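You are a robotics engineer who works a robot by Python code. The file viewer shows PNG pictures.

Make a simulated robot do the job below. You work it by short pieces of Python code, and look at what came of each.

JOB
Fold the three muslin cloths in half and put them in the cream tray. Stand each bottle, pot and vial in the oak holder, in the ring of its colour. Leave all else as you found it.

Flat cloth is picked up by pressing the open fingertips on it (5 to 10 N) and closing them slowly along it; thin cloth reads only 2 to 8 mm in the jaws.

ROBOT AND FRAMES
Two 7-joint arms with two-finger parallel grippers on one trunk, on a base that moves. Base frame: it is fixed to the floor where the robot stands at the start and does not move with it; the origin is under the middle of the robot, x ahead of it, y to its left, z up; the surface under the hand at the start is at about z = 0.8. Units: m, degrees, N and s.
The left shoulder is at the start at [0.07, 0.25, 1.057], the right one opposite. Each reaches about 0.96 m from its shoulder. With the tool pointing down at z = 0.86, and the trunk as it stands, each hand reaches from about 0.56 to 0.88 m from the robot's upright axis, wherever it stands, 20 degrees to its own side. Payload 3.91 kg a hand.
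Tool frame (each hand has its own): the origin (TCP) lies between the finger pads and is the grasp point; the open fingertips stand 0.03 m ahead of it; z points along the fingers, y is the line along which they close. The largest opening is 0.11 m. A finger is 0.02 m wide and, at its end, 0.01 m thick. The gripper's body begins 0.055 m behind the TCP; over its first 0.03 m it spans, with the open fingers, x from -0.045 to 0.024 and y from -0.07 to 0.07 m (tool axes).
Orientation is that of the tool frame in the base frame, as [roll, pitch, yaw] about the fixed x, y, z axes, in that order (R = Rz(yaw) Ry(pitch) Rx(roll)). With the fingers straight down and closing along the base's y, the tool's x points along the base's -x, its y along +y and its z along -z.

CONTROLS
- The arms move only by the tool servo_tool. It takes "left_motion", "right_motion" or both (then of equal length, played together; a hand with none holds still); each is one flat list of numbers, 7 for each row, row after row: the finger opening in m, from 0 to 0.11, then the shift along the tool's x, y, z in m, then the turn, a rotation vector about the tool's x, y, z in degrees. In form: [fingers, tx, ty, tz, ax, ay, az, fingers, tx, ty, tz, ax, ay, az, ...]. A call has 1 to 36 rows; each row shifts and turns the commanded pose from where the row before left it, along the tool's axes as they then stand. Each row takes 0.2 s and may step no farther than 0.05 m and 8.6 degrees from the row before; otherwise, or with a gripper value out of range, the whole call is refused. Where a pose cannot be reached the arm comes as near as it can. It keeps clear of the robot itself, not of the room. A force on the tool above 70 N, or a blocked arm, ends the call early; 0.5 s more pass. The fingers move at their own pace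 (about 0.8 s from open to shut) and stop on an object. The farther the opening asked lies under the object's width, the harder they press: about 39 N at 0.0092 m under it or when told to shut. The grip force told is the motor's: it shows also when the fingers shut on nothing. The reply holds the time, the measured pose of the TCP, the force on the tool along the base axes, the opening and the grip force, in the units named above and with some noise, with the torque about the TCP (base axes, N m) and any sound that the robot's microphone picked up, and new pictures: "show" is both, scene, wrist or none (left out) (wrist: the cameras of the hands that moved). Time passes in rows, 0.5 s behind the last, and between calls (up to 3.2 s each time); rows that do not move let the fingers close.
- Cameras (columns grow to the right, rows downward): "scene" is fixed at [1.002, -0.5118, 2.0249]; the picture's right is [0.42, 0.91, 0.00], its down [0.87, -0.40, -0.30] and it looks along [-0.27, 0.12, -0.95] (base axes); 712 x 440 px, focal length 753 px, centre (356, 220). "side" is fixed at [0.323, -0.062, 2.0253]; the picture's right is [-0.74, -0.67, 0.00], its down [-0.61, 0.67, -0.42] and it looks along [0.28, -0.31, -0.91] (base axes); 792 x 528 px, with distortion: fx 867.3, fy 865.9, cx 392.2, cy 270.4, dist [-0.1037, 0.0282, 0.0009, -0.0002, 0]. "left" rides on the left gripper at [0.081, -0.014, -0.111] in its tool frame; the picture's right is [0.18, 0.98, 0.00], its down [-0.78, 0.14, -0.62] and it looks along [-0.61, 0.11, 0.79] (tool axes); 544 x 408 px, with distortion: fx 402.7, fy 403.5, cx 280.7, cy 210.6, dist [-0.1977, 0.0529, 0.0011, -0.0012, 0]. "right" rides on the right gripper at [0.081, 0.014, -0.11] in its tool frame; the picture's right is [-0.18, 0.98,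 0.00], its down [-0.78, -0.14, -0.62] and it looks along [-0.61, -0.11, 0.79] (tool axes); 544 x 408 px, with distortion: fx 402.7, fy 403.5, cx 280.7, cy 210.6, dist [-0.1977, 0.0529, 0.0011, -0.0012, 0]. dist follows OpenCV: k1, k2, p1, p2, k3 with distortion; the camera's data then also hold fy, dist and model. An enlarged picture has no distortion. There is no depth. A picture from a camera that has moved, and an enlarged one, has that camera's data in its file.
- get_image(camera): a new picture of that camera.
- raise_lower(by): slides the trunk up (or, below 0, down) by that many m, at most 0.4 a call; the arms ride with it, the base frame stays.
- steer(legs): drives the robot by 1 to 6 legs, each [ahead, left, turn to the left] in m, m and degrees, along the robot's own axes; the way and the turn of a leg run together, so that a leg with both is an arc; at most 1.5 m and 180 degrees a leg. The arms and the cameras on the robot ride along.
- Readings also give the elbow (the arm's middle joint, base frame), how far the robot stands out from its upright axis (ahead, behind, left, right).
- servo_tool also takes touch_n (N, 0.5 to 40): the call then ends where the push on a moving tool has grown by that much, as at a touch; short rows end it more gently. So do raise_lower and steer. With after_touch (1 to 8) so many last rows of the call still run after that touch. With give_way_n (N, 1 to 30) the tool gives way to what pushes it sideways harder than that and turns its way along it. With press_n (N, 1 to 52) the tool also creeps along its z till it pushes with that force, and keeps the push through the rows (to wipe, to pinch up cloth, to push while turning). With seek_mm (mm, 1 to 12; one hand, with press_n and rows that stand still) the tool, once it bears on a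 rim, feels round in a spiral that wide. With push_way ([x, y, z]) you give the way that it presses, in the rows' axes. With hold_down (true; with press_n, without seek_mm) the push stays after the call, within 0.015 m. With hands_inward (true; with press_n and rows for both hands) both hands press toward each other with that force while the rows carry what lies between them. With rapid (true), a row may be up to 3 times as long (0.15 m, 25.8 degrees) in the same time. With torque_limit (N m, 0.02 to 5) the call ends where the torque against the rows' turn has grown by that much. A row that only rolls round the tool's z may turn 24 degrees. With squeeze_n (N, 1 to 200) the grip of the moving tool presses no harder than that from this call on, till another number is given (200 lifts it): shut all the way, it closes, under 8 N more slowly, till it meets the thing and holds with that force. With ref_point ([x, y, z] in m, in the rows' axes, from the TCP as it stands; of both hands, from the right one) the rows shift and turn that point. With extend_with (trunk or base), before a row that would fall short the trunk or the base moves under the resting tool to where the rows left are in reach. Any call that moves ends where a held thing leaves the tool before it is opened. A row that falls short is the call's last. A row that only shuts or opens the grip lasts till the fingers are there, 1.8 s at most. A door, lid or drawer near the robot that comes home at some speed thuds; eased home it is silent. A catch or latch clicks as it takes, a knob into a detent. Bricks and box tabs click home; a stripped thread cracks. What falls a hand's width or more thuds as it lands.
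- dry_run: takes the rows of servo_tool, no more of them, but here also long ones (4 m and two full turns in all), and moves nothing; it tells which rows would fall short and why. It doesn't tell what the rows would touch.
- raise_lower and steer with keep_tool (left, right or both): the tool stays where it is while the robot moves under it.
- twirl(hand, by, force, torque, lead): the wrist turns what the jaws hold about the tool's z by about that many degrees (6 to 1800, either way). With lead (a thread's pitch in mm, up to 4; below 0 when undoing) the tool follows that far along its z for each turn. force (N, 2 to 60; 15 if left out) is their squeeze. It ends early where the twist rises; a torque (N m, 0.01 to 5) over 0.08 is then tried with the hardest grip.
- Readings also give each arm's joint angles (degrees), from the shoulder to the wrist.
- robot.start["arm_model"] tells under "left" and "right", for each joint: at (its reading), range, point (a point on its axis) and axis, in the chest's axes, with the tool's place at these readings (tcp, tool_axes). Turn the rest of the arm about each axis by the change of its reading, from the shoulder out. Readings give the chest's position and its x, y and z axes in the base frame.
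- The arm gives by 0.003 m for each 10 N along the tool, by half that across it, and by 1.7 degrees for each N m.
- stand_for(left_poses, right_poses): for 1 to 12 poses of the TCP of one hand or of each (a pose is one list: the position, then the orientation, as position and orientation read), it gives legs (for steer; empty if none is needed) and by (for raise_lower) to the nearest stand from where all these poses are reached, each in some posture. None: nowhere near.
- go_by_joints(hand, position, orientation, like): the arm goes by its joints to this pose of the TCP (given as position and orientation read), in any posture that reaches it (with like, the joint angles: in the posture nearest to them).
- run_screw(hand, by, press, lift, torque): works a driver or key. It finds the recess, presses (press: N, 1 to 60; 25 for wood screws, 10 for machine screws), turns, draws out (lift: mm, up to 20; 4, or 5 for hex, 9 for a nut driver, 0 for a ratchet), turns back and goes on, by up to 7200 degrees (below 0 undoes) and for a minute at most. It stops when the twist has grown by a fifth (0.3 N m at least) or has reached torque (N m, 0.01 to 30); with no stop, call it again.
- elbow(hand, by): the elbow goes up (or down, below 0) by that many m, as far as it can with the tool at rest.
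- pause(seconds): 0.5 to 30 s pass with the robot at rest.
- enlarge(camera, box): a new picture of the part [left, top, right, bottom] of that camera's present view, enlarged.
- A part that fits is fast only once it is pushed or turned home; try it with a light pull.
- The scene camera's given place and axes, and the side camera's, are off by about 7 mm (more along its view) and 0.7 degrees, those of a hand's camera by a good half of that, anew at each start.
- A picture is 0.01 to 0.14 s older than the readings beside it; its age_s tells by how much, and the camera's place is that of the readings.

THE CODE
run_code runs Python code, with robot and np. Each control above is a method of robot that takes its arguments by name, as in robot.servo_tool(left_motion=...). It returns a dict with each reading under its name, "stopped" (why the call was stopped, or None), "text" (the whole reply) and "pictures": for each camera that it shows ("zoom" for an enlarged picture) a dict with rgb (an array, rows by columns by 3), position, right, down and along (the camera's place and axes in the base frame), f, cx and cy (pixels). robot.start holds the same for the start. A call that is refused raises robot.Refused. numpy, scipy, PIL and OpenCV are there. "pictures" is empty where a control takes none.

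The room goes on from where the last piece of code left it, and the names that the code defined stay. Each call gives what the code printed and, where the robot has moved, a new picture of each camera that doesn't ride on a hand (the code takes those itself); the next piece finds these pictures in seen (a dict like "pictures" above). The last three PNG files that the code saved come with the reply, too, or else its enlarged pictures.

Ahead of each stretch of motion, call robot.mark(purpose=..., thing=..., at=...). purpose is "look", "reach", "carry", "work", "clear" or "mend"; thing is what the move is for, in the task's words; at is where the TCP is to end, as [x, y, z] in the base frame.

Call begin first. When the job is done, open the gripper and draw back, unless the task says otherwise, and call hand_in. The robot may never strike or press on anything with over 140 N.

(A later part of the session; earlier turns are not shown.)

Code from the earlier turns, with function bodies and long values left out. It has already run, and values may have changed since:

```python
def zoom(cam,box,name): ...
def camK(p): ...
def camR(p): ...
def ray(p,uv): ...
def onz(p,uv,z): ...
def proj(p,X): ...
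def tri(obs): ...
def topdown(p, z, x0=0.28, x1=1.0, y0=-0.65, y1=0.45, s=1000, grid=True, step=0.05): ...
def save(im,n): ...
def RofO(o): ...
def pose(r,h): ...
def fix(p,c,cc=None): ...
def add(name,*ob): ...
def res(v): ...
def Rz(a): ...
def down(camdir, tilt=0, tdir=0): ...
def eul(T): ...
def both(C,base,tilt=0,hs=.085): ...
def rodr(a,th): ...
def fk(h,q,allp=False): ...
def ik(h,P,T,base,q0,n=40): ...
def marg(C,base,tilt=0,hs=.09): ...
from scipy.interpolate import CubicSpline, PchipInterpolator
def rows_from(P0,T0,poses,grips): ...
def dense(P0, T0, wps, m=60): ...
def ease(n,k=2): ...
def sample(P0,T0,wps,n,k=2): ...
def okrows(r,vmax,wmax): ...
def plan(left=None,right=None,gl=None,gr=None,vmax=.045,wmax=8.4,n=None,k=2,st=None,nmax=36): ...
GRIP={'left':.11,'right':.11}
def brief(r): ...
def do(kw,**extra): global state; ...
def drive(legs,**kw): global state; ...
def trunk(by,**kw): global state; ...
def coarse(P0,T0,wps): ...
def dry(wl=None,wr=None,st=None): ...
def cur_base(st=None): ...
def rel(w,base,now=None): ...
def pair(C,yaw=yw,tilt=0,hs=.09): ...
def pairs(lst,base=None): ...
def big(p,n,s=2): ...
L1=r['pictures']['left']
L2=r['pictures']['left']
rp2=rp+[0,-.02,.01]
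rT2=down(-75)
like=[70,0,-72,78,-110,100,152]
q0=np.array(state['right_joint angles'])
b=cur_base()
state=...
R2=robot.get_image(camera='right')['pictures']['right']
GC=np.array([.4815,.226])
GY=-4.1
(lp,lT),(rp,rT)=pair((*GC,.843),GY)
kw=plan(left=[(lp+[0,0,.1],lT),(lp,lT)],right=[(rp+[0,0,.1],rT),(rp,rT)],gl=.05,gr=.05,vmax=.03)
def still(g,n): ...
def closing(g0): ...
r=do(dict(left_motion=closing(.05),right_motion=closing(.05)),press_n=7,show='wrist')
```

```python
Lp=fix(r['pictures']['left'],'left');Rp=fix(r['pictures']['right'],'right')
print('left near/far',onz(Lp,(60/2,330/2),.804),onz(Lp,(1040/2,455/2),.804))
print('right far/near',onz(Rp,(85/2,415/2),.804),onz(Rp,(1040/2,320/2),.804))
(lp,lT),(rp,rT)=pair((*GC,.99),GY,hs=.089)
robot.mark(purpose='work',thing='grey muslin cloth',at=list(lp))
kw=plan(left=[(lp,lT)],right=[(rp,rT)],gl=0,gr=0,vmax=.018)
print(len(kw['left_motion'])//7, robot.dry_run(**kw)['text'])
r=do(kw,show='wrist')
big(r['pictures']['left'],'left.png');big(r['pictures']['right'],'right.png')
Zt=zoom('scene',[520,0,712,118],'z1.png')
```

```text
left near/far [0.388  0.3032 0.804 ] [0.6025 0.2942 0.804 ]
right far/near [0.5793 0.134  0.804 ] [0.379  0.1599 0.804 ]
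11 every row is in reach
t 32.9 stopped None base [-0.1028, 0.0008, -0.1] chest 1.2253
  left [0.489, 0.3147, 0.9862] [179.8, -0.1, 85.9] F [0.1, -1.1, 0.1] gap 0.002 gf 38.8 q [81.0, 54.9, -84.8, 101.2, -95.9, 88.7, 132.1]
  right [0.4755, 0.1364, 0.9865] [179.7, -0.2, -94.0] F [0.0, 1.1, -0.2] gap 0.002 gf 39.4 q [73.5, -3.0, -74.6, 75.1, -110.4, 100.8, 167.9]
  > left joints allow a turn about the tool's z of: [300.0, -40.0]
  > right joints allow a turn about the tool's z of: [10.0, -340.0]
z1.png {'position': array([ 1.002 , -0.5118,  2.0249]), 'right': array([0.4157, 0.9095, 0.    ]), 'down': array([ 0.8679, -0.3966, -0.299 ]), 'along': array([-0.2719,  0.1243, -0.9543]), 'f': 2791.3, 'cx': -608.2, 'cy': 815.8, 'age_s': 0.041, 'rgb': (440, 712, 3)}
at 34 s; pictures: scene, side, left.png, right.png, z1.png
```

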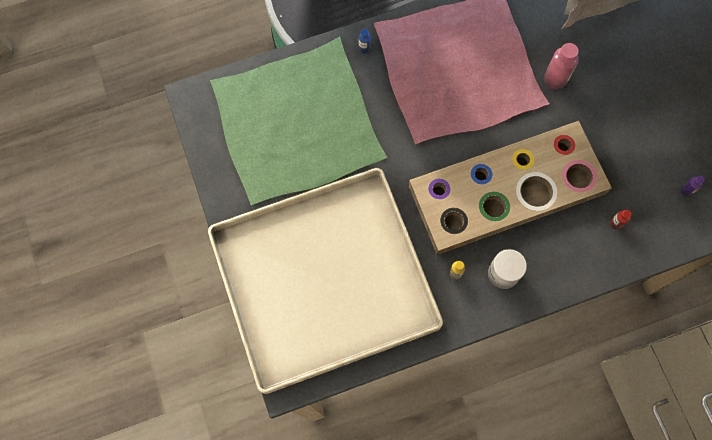

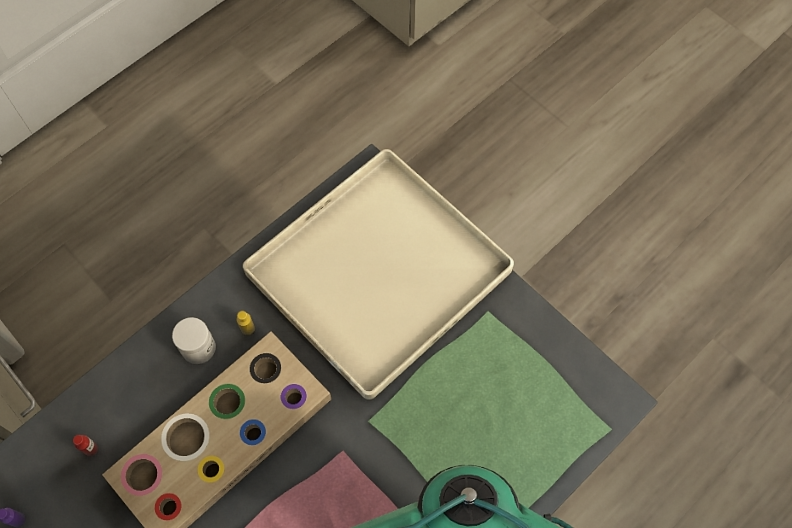

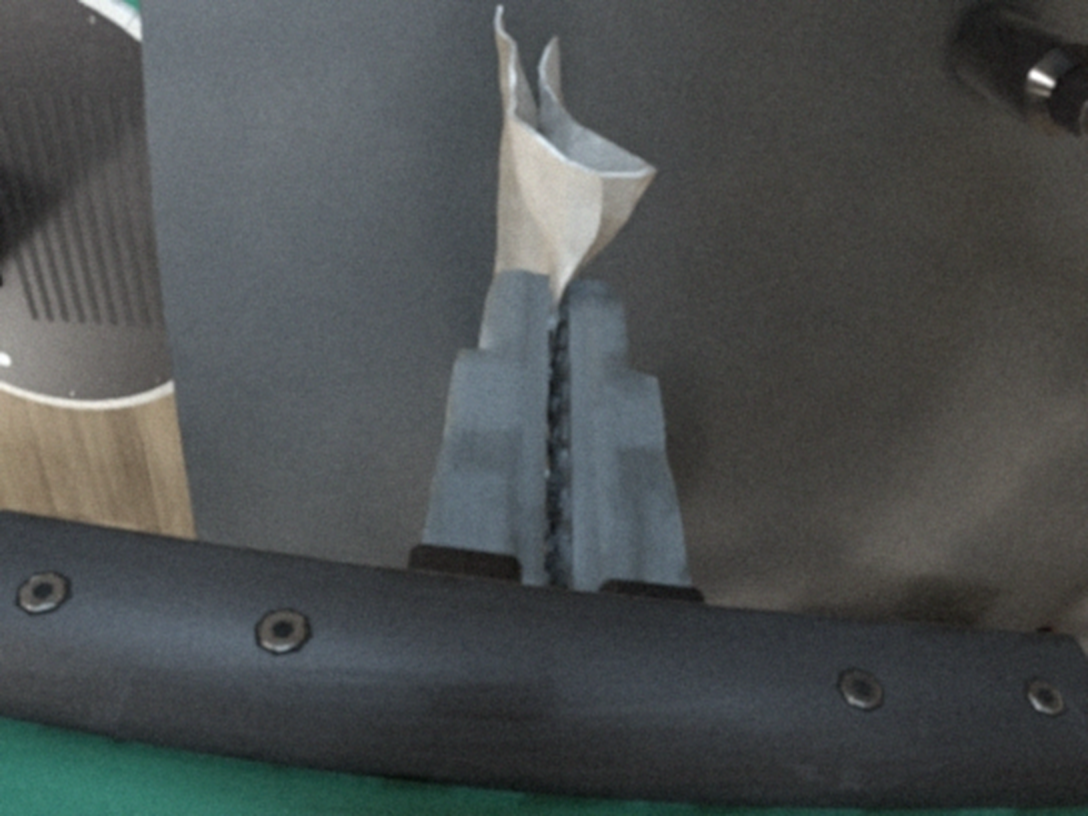

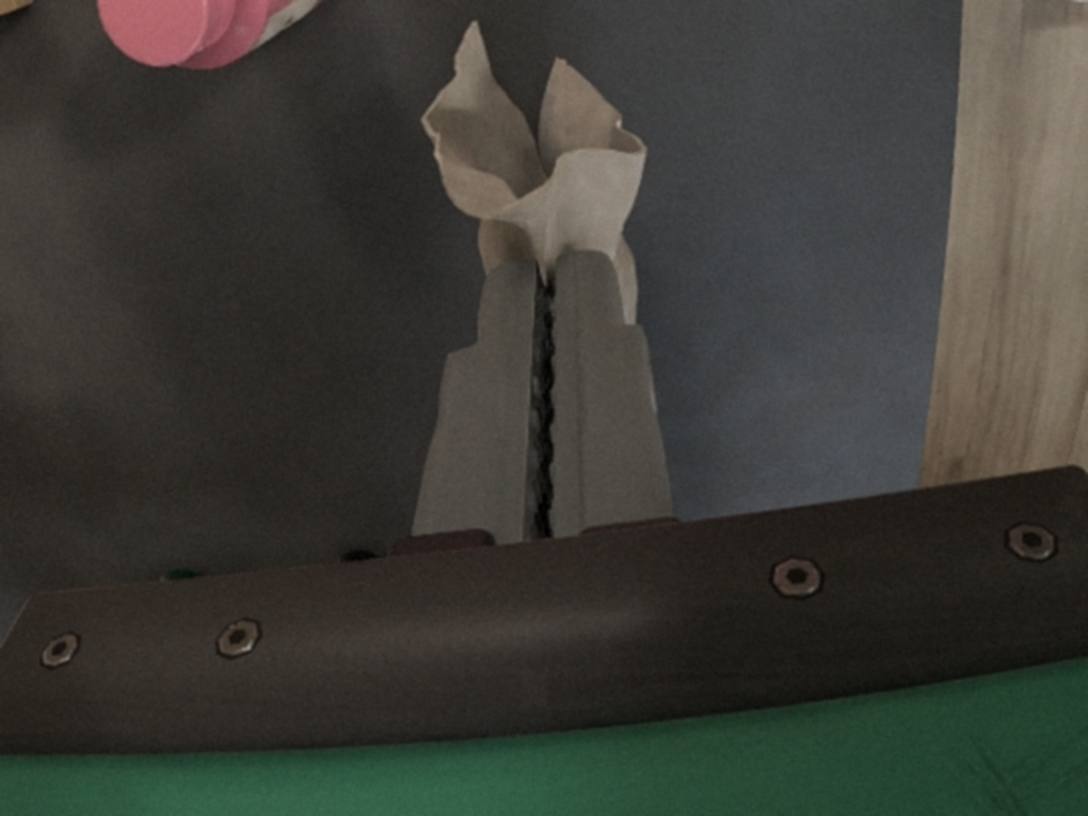

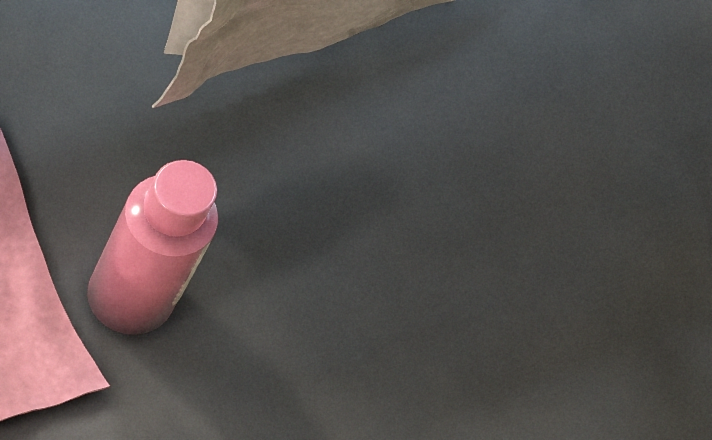

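```python
Za=zoom('scene',[190,160,460,400],'z1.png');Zb=zoom('side',[230,140,530,410],'z2.png')
Zaf=fix(Za,'scene');Zbf=fix(Zb,'side')
a=topdown(Zaf,.826,x0=.53,x1=.9,y0=-.65,y1=-.26,s=1800);b=topdown(Zbf,.826,x0=.53,x1=.9,y0=-.65,y1=-.26,s=1800)
save(np.hstack([a,b]),'t1.png')
```

```text
z1.png {'position': array([ 1.002 , -0.5118,  2.0249]), 'right': array([0.4157, 0.9095, 0.    ]), 'down': array([ 0.8679, -0.3966, -0.299 ]), 'along': array([-0.2719,  0.1243, -0.9543]), 'f': 1380.0, 'cx': 412.8, 'cy': 110.0, 'age_s': 0.048, 'rgb': (440, 712, 3)}
z2.png {'position': array([ 0.323 , -0.062 ,  2.0253]), 'right': array([-0.7391, -0.6736,  0.    ]), 'down': array([-0.6124,  0.6721, -0.4163]), 'along': array([ 0.2804, -0.3077, -0.9092]), 'f': 1669.3, 'cx': 419.7, 'cy': 253.0, 'age_s': 0.023, 'rgb': (524, 792, 3)}
at 34 s; pictures: z1.png, z2.png, t1.png
```

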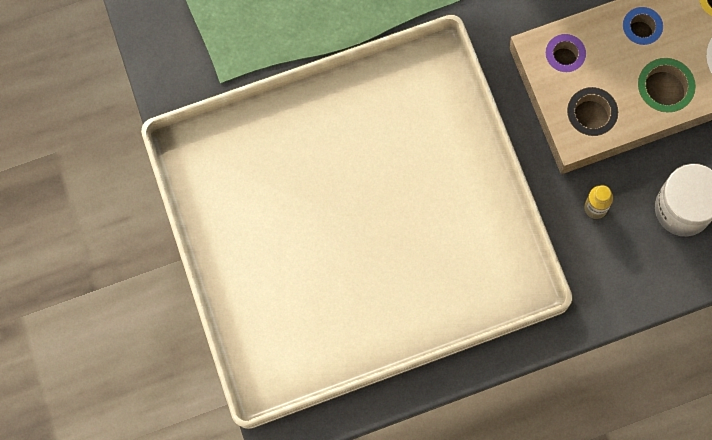

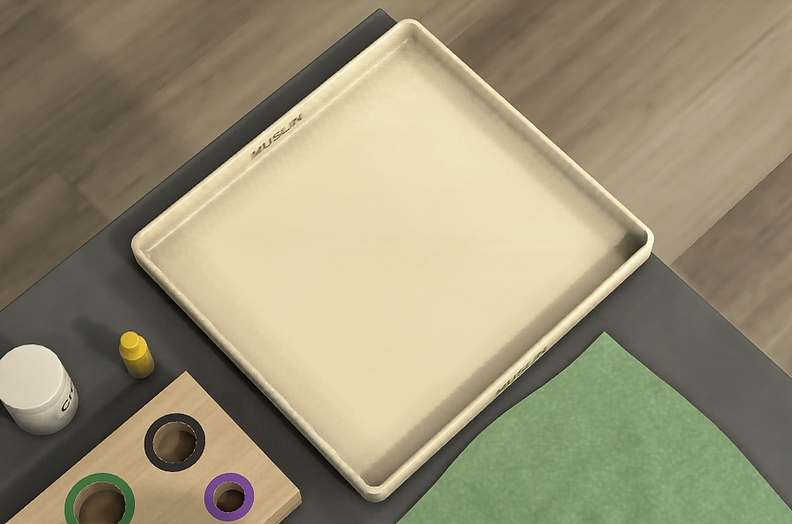

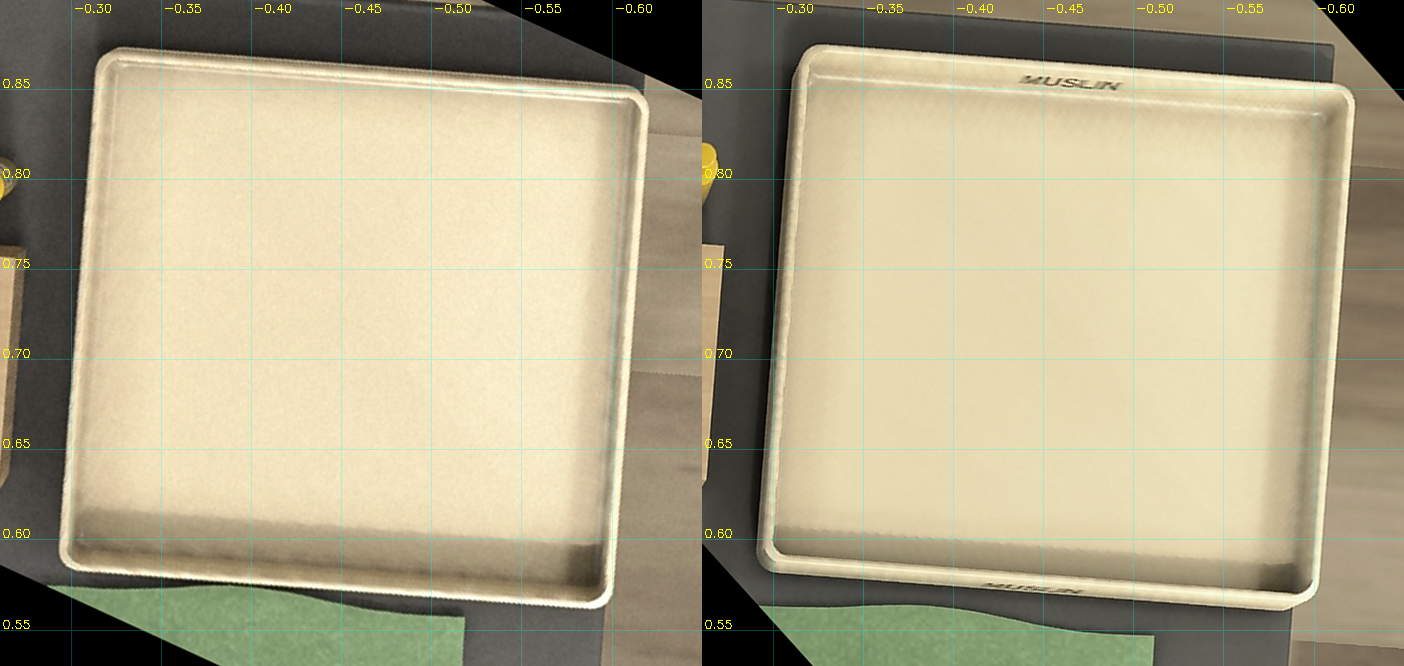

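```python
TC=np.array([.718,-.458]);TY=-4.3;TF=.805
tex=(Rz(TY)@[1,0,0]);tey=(Rz(TY)@[0,1,0])
def tip(u,h,tilt,hs=.0888,v=0):
    p=np.array([*TC,TF])+u*tex+v*tey+[0,0,h]
    zt=down(TY+90,tilt,TY)[:,2]
    return (p-.03*zt,TY,tilt,hs)
def lay(u0,dh=0): return [tip(u0,.114+dh,25),tip(u0-.035,.089+dh,28),tip(u0-.08,.052+dh,32),tip(u0-.128,.018+dh,35)]
for BT in ((-.05,-.32,-8,1.226),(-.05,-.33,-5,1.226),(-.07,-.33,-8,1.226),(-.03,-.31,-8,1.226),(-.05,-.30,-10,1.226)):
    l2,r2=pairs([tip(-.12,.16,10),tip(.122,.15,25)]+lay(.122)+[tip(-.06,.12,25)],BT)
    l3,r3=pairs([((.457,-.085,.96),-5),((.457,-.085,.83),-5),((.457,-.085,.985),-5),tip(0,.16,15),tip(-.115,.018,35),((.435,-.39,.96),-4),((.435,-.39,.83),-4),((.435,-.39,.985),-4)],BT)
    print(BT,dry(l2+l3,r2+r3))
    print([round(marg(C,BT,t)) for C,t in [(tip(.122,.15,25)[0],25),(tip(-.006,.018,35)[0],35),(tip(-.115,.018,35)[0],35),((.457,-.085,.83),0),((.457,-.085,.985),0),((.435,-.39,.83),0),((.435,-.39,.985),0)]])
```

```text
(-0.05, -0.32, -8, 1.226) every row is in reach
[20, 16, 7, 10, 1, 12, 0]
(-0.05, -0.33, -5, 1.226) every row is in reach
[8, 17, 8, 10, 1, 13, 2]
(-0.07, -0.33, -8, 1.226) left hand would fall short: row 3 (row 3: joint 4 at its end (1 is at the shoulder); short by 0.035 m and 0.0 degrees; the last pose is in reach with the trunk moved by -0.2 m; with extend_with the robot looks for a place from which the rows are in reach)
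right hand would fall short: row 2, 3 (row 2: the arm is stretched; short by 0.005 m and 0.0 degrees; another posture of the arm reaches the last pose; with extend_with the robot looks for a place from which the rows are in reach)
[-50, 17, 8, 8, 3, 14, 3]
(-0.03, -0.31, -8, 1.226) every row is in reach
[24, 14, 5, 10, 0, 11, -2]
(-0.05, -0.3, -10, 1.226) every row is in reach
[15, 14, 6, 11, 2, 11, -1]
at 34 s; pictures: scene, side
```

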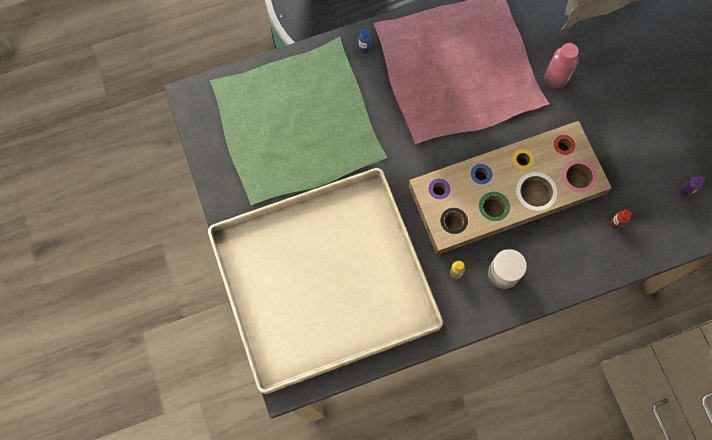

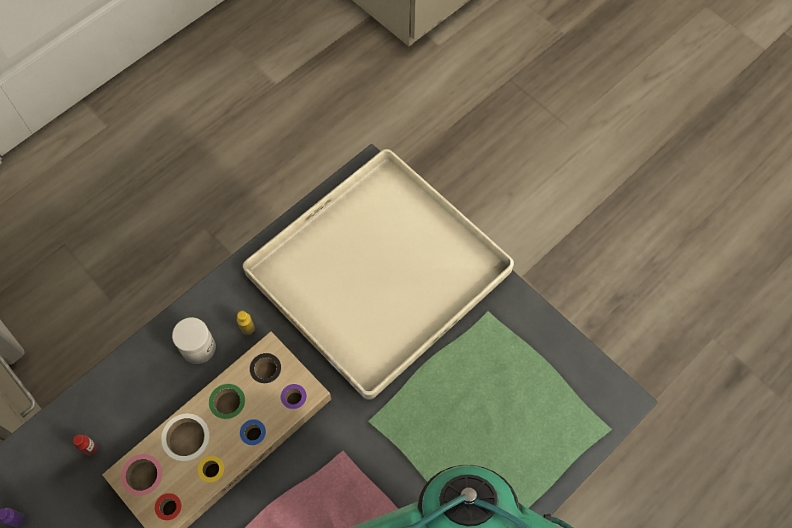

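```python
ZP=zoom('scene',[350,0,580,150],'z1.png');ZG=zoom('scene',[190,30,400,210],'z2.png')
robot.mark(purpose='carry',thing='grey muslin cloth',at=list(pair(*tip(-.006,.018,35))[0][0]))
r=drive([[0,-.31,0],[.058,-.008,-7.4]])
save(topdown(fix(ZP,'scene'),.804,x0=.28,x1=.63,y0=-.26,y1=.1,s=2000),'t1.png')
save(topdown(fix(ZG,'scene'),.804,x0=.27,x1=.62,y0=-.56,y1=-.2,s=2000),'t2.png')
save(topdown(fix(L1,'left'),.804,x0=.28,x1=.63,y0=-.26,y1=.1,s=2000),'t3.png')
```

```text
z1.png {'position': array([ 1.002 , -0.5118,  2.0249]), 'right': array([0.4157, 0.9095, 0.    ]), 'down': array([ 0.8679, -0.3966, -0.299 ]), 'along': array([-0.2719,  0.1243, -0.9543]), 'f': 2207.9, 'cx': 36.3, 'cy': 645.3, 'age_s': 0.048, 'rgb': (440, 712, 3)}
z2.png {'position': array([ 1.002 , -0.5118,  2.0249]), 'right': array([0.4157, 0.9095, 0.    ]), 'down': array([ 0.8679, -0.3966, -0.299 ]), 'along': array([-0.2719,  0.1243, -0.9543]), 'f': 1839.9, 'cx': 505.1, 'cy': 464.4, 'age_s': 0.048, 'rgb': (440, 712, 3)}
t 37.6 stopped None base [-0.0461, -0.323, -7.6] chest 1.2252
  left [0.58, -0.0888, 0.9863] [179.8, -0.1, 78.6] F [-0.4, -0.8, 0.1] gap 0.002 gf 39.4 q [81.0, 55.0, -84.8, 101.4, -95.9, 88.7, 132.2]
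  right [0.5439, -0.2642, 0.9865] [-179.9, -0.3, -101.3] F [0.2, 1.3, -0.1] gap 0.002 gf 39.3 q [73.5, -3.0, -74.8, 75.4, -110.7, 100.7, 168.1]
at 38 s; pictures: scene, side, t1.png, t2.png, t3.png
```

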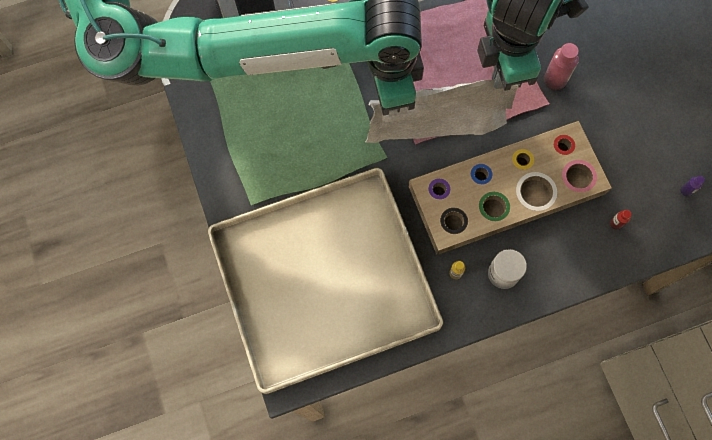

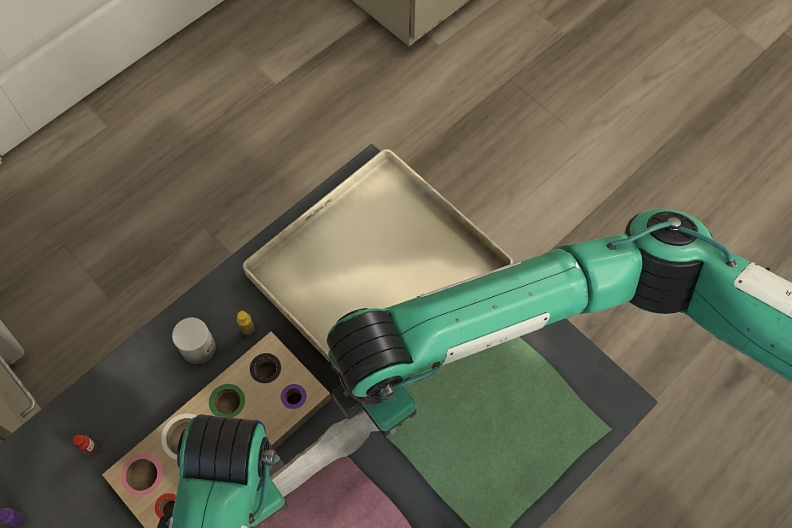

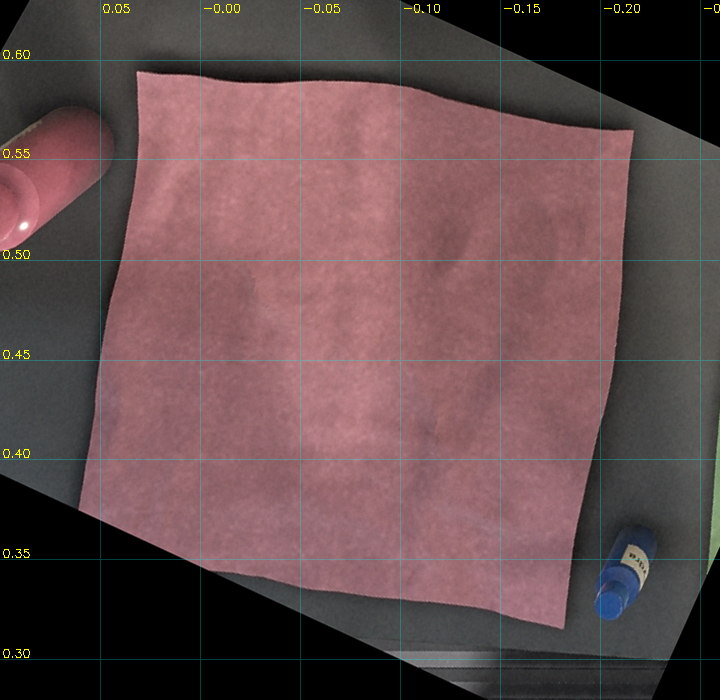

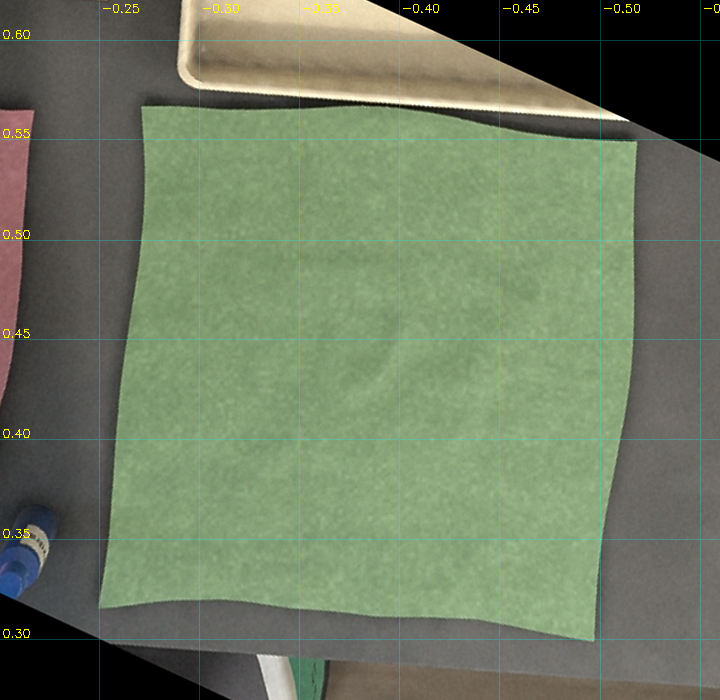

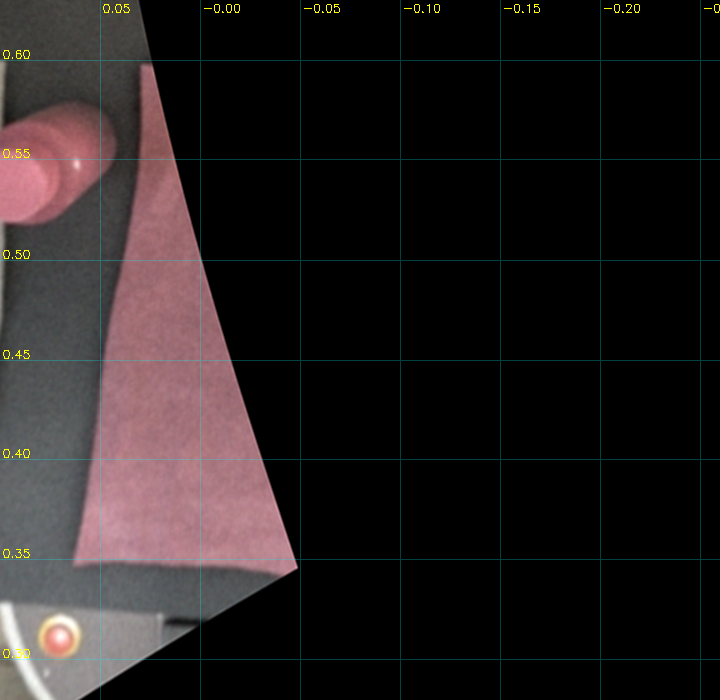

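```python
def cur_pair(st=None):
    st=st or state
    (a,A),(b,B)=pose(st,'left'),pose(st,'right');d=a-b
    yaw=np.degrees(np.arctan2(-d[0],d[1]));z=(A[:,2]+B[:,2])/2
    tilt=np.degrees(np.arctan2(z@(Rz(yaw)@[1,0,0]),-z[2]))
    return ((a+b)/2,yaw,tilt,np.linalg.norm(d)/2)
def plan2(wps,g=None,vmax=.03,wmax=6,k=2,n=None):
    c0=cur_pair();W=[c0]+list(wps)
    V=np.array([[*w[0],w[1],w[2],w[3]] for w in W],float)
    d=[max(np.linalg.norm(V[i+1,:3]-V[i,:3])/vmax,abs(V[i+1,3:5]-V[i,3:5]).max()/wmax,1e-3) for i in range(len(W)-1)]
    s=np.r_[0,np.cumsum(d)];f=PchipInterpolator(s,V)
    for nn in ([n] if n else range(2,100)):
        u=ease(nn,k)*s[-1];ps=[pair(v[:3],v[3],v[4],v[5]) for v in f(np.clip(u,0,s[-1]))]
        gs=[(GRIP['left'] if g is None else (g(i/nn) if callable(g) else g)) for i in range(1,nn+1)]
        kw={h+'_motion':rows_from(*pose(state,h),[p[j] for p in ps],gs) for j,h in enumerate(('left','right'))}
        if n or all(okrows(r,min(.05,vmax*1.1),min(8.5,wmax*1.1)) for r in kw.values()): return kw
def nrows(kw): return len(list(kw.values())[0])//7
print(cur_pair())
kw=plan2([((.575,-.36,1.0),-6,3,.0888),((.66,-.45,1.0),TY,12,.0888),tip(.122,.145,25)],g=0,vmax=.035,k=3)
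t=robot.dry_run(**kw)['text'];print(nrows(kw),t)
if t.startswith('every'):
    r=do(kw,show='wrist')
    big(r['pictures']['left'],'left.png');big(r['pictures']['right'],'right.png')
    Za=zoom('scene',[190,160,460,400],'z1.png')
```

```text
(array([ 0.5619, -0.1765,  0.9864]), np.float64(-11.629947189781648), np.float64(0.1506626356986159), np.float64(0.08953827393913733))
18 every row is in reach
t 44.5 stopped None base [-0.0463, -0.3228, -7.6] chest 1.2248
  left [0.8356, -0.3797, 0.9769] [155.2, 0.0, 85.6] F [0.0, -1.7, 0.2] gap 0.002 gf 38.8 q [83.3, 0.0, -85.7, 31.0, -112.2, 66.0, 127.7]
  right [0.8211, -0.5566, 0.9769] [-154.9, 0.2, -94.4] F [0.0, 1.2, -0.4] gap 0.002 gf 39.2 q [79.2, 6.0, -72.1, 34.9, -120.5, 67.4, 116.1]
  > left joints allow a turn about the tool's z of: [300.0, -40.0]
  > right joints allow a turn about the tool's z of: [60.0, -290.0]
z1.png {'position': array([ 1.002 , -0.5118,  2.0249]), 'right': array([0.4157, 0.9095, 0.    ]), 'down': array([ 0.8679, -0.3966, -0.299 ]), 'along': array([-0.2719,  0.1243, -0.9543]), 'f': 1380.0, 'cx': 412.8, 'cy': 110.0, 'age_s': 0.046, 'rgb': (440, 712, 3)}
at 46 s; pictures: scene, side, left.png, right.png, z1.png
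```

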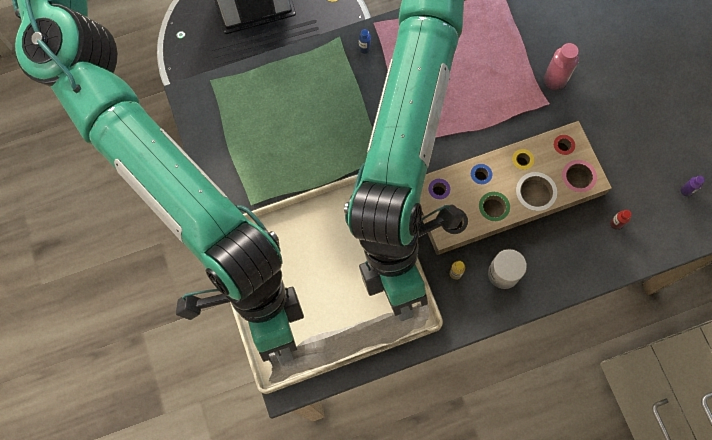

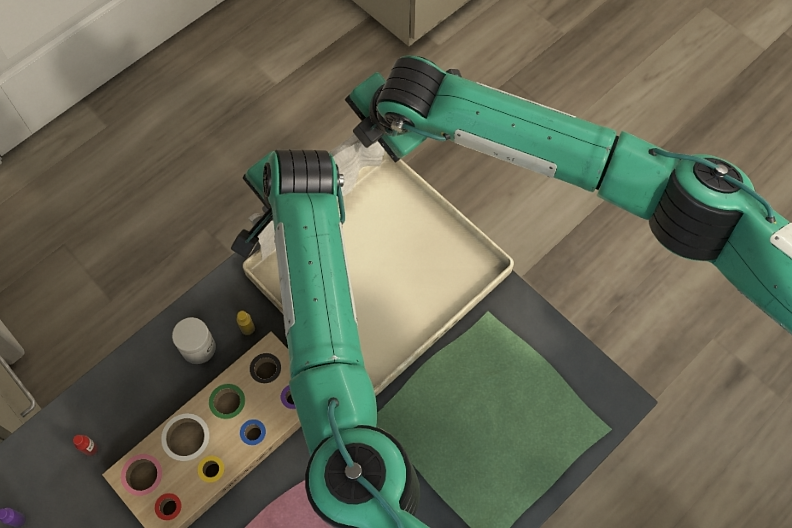

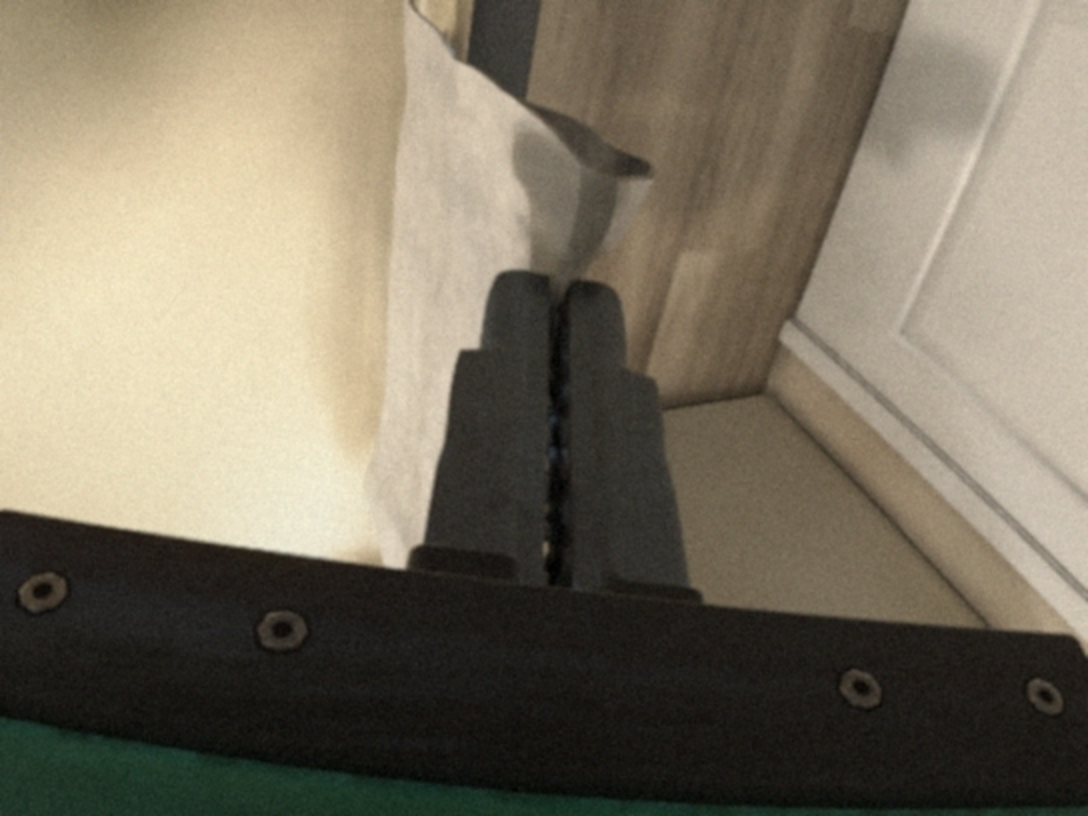

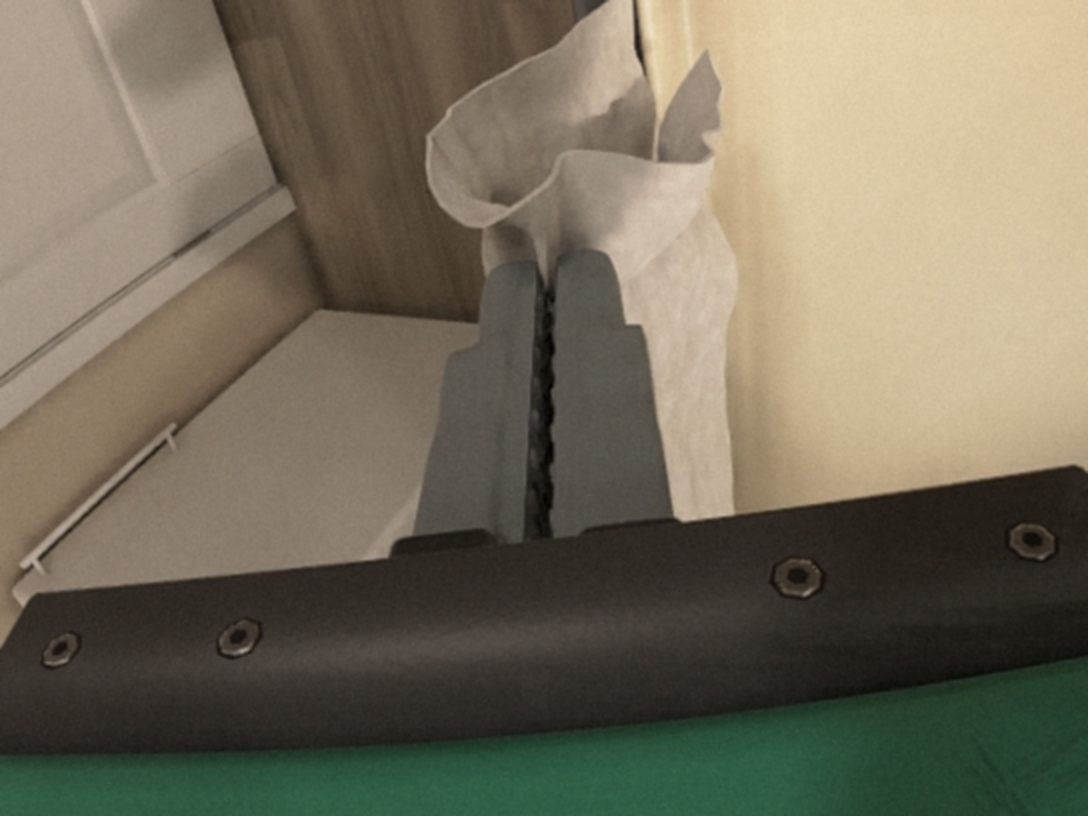

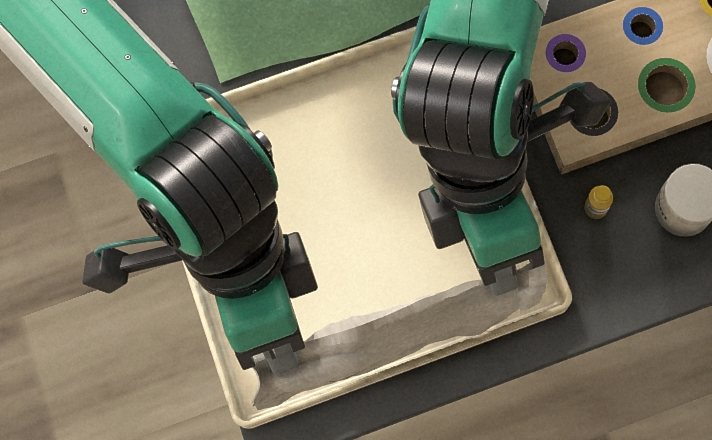

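```python
kw=plan2([tip(.110,.117,26),tip(.078,.090,28),tip(.034,.053,32),tip(-.012,.019,35)],g=0,vmax=.014,k=2)
t=robot.dry_run(**kw)['text'];print(nrows(kw),t)
if t.startswith('every'):
    r=do(kw,show='wrist')
    big(r['pictures']['left'],'left.png');big(r['pictures']['right'],'right.png')
    Za=zoom('scene',[190,200,460,400],'z1.png')
```

```text
15 every row is in reach
t 50.1 stopped None base [-0.0463, -0.3228, -7.6] chest 1.226
  left [0.6947, -0.3666, 0.8479] [145.0, -0.1, 85.6] F [0.1, -1.5, 0.3] gap 0.002 gf 38.8 q [72.9, 17.7, -97.1, 76.5, -139.4, 63.0, 168.2]
  right [0.6816, -0.5436, 0.8486] [-145.1, -0.3, -94.3] F [-0.1, 1.3, -0.3] gap 0.002 gf 38.9 q [62.0, 25.8, -79.0, 79.3, -143.9, 62.6, 148.1]
  > left joints allow a turn about the tool's z of: [360.0, -30.0]
  > right joints allow a turn about the tool's z of: [50.0, -360.0]
z1.png {'position': array([ 1.002 , -0.5118,  2.0249]), 'right': array([0.4157, 0.9095, 0.    ]), 'down': array([ 0.8679, -0.3966, -0.299 ]), 'along': array([-0.2719,  0.1243, -0.9543]), 'f': 1655.9, 'cx': 424.2, 'cy': 44.0, 'age_s': 0.042, 'rgb': (440, 712, 3)}
at 50 s; pictures: scene, side, left.png, right.png, z1.png
```

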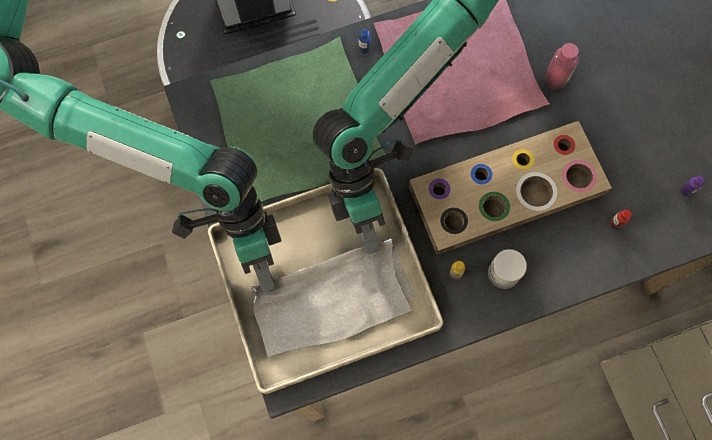

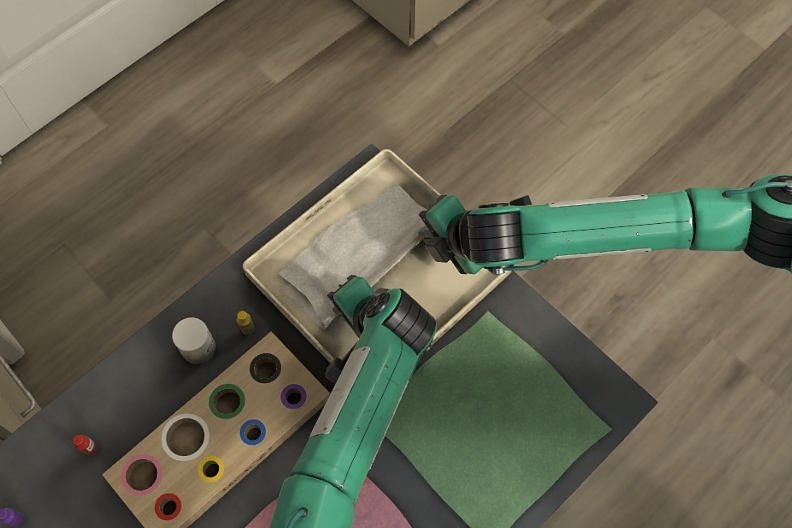

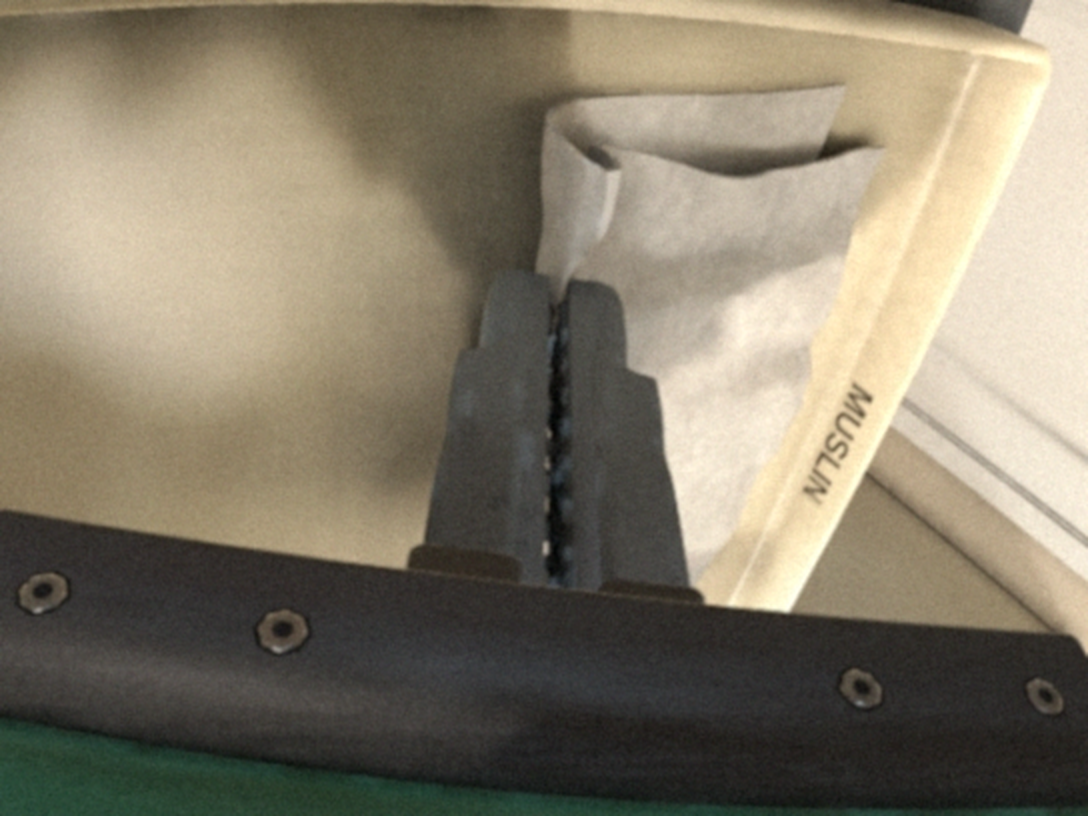

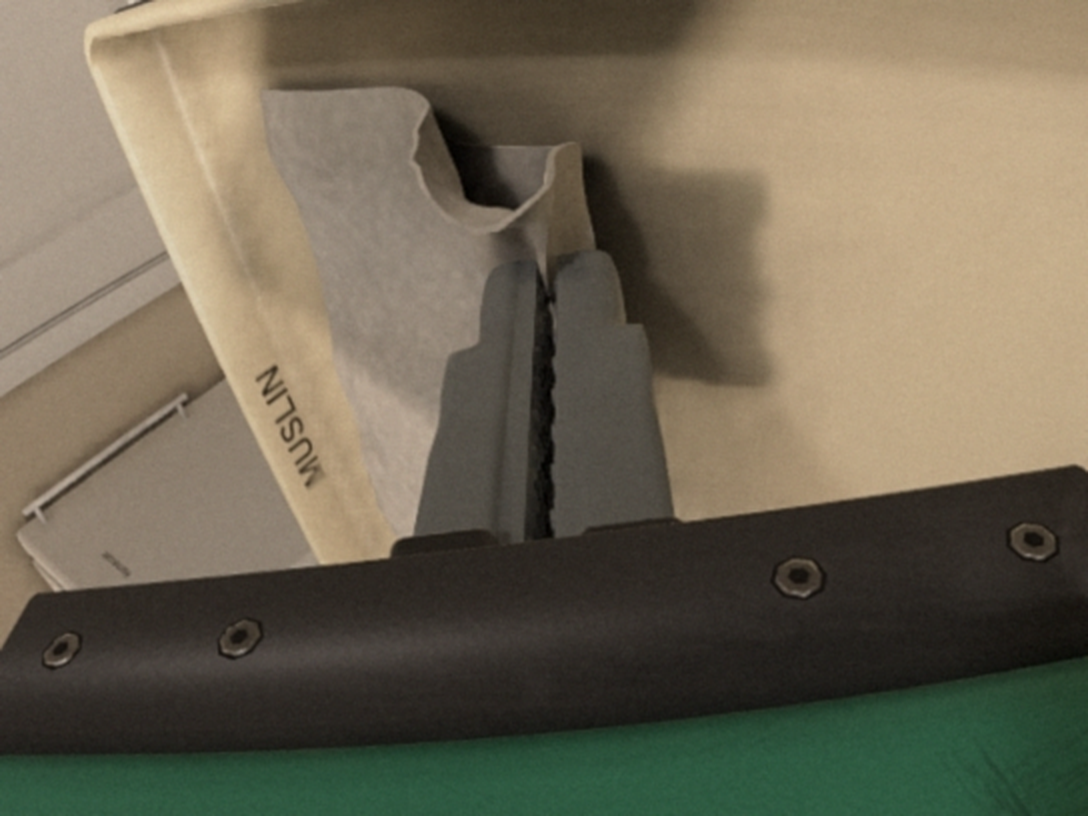

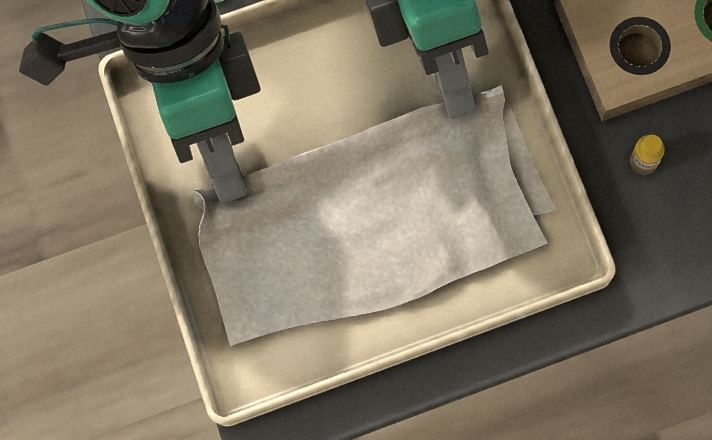

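```python
def cat(*kws):
    return {k:sum([list(kw[k]) for kw in kws],[]) for k in kws[0]}
def release(wps,g1=.022,gend=.05):
    c=cur_pair();zt=down(c[1]+90,c[2],c[1])[:,2]
    first=(c[0]-.035*zt,c[1],c[2],c[3])
    kw=plan2([first]+wps,g=lambda u:g1 if u<.35 else min(gend,g1+(u-.35)*.09+.003),vmax=.035,k=3)
    return cat(dict(left_motion=still(g1,2),right_motion=still(g1,2)),kw)
robot.mark(purpose='clear',thing='grey muslin cloth',at=[.59,-.28,.96])
kw=release([((.58,-.37,.96),-5,12,.09)])
t=robot.dry_run(**kw)['text'];print(nrows(kw),t)
if t.startswith('every'):
    r=do(kw)
    Za=zoom('scene',[230,220,450,400],'z1.png');Zb=zoom('side',[240,140,460,360],'z2.png')
    save(topdown(fix(Za,'scene'),.81,x0=.6,x1=.9,y0=-.65,y1=-.26,s=2400),'t1.png')
```

```text
10 every row is in reach
t 53.0 stopped None base [-0.0463, -0.3228, -7.6] chest 1.2251
  left [0.5867, -0.2796, 0.9597] [167.9, 0.1, 85.3] F [-0.2, -0.4, 0.1] gap 0.05 gf 0.1 q [81.8, 33.8, -90.6, 100.0, -109.3, 81.7, 160.5]
  right [0.5721, -0.4598, 0.9615] [-167.9, 0.0, -95.0] F [0.1, -0.3, -0.2] gap 0.05 gf 0.1 q [69.4, 22.5, -73.7, 94.0, -119.8, 93.6, 153.5]
  > left joints allow a turn about the tool's z of: [330.0, -10.0]
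  > right joints allow a turn about the tool's z of: [40.0, -330.0]
z1.png {'position': array([ 1.002 , -0.5118,  2.0249]), 'right': array([0.4157, 0.9095, 0.    ]), 'down': array([ 0.8679, -0.3966, -0.299 ]), 'along': array([-0.2719,  0.1243, -0.9543]), 'f': 1839.9, 'cx': 395.1, 'cy': -0.0, 'age_s': 0.029, 'rgb': (440, 712, 3)}
z2.png {'position': array([ 0.323 , -0.062 ,  2.0253]), 'right': array([-0.7391, -0.6736,  0.    ]), 'down': array([-0.6124,  0.6721, -0.4163]), 'along': array([ 0.2804, -0.3077, -0.9092]), 'f': 2050.5, 'cx': 496.4, 'cy': 310.6, 'age_s': 0.036, 'rgb': (524, 792, 3)}
at 53 s; pictures: scene, side, z1.png, z2.png, t1.png
```

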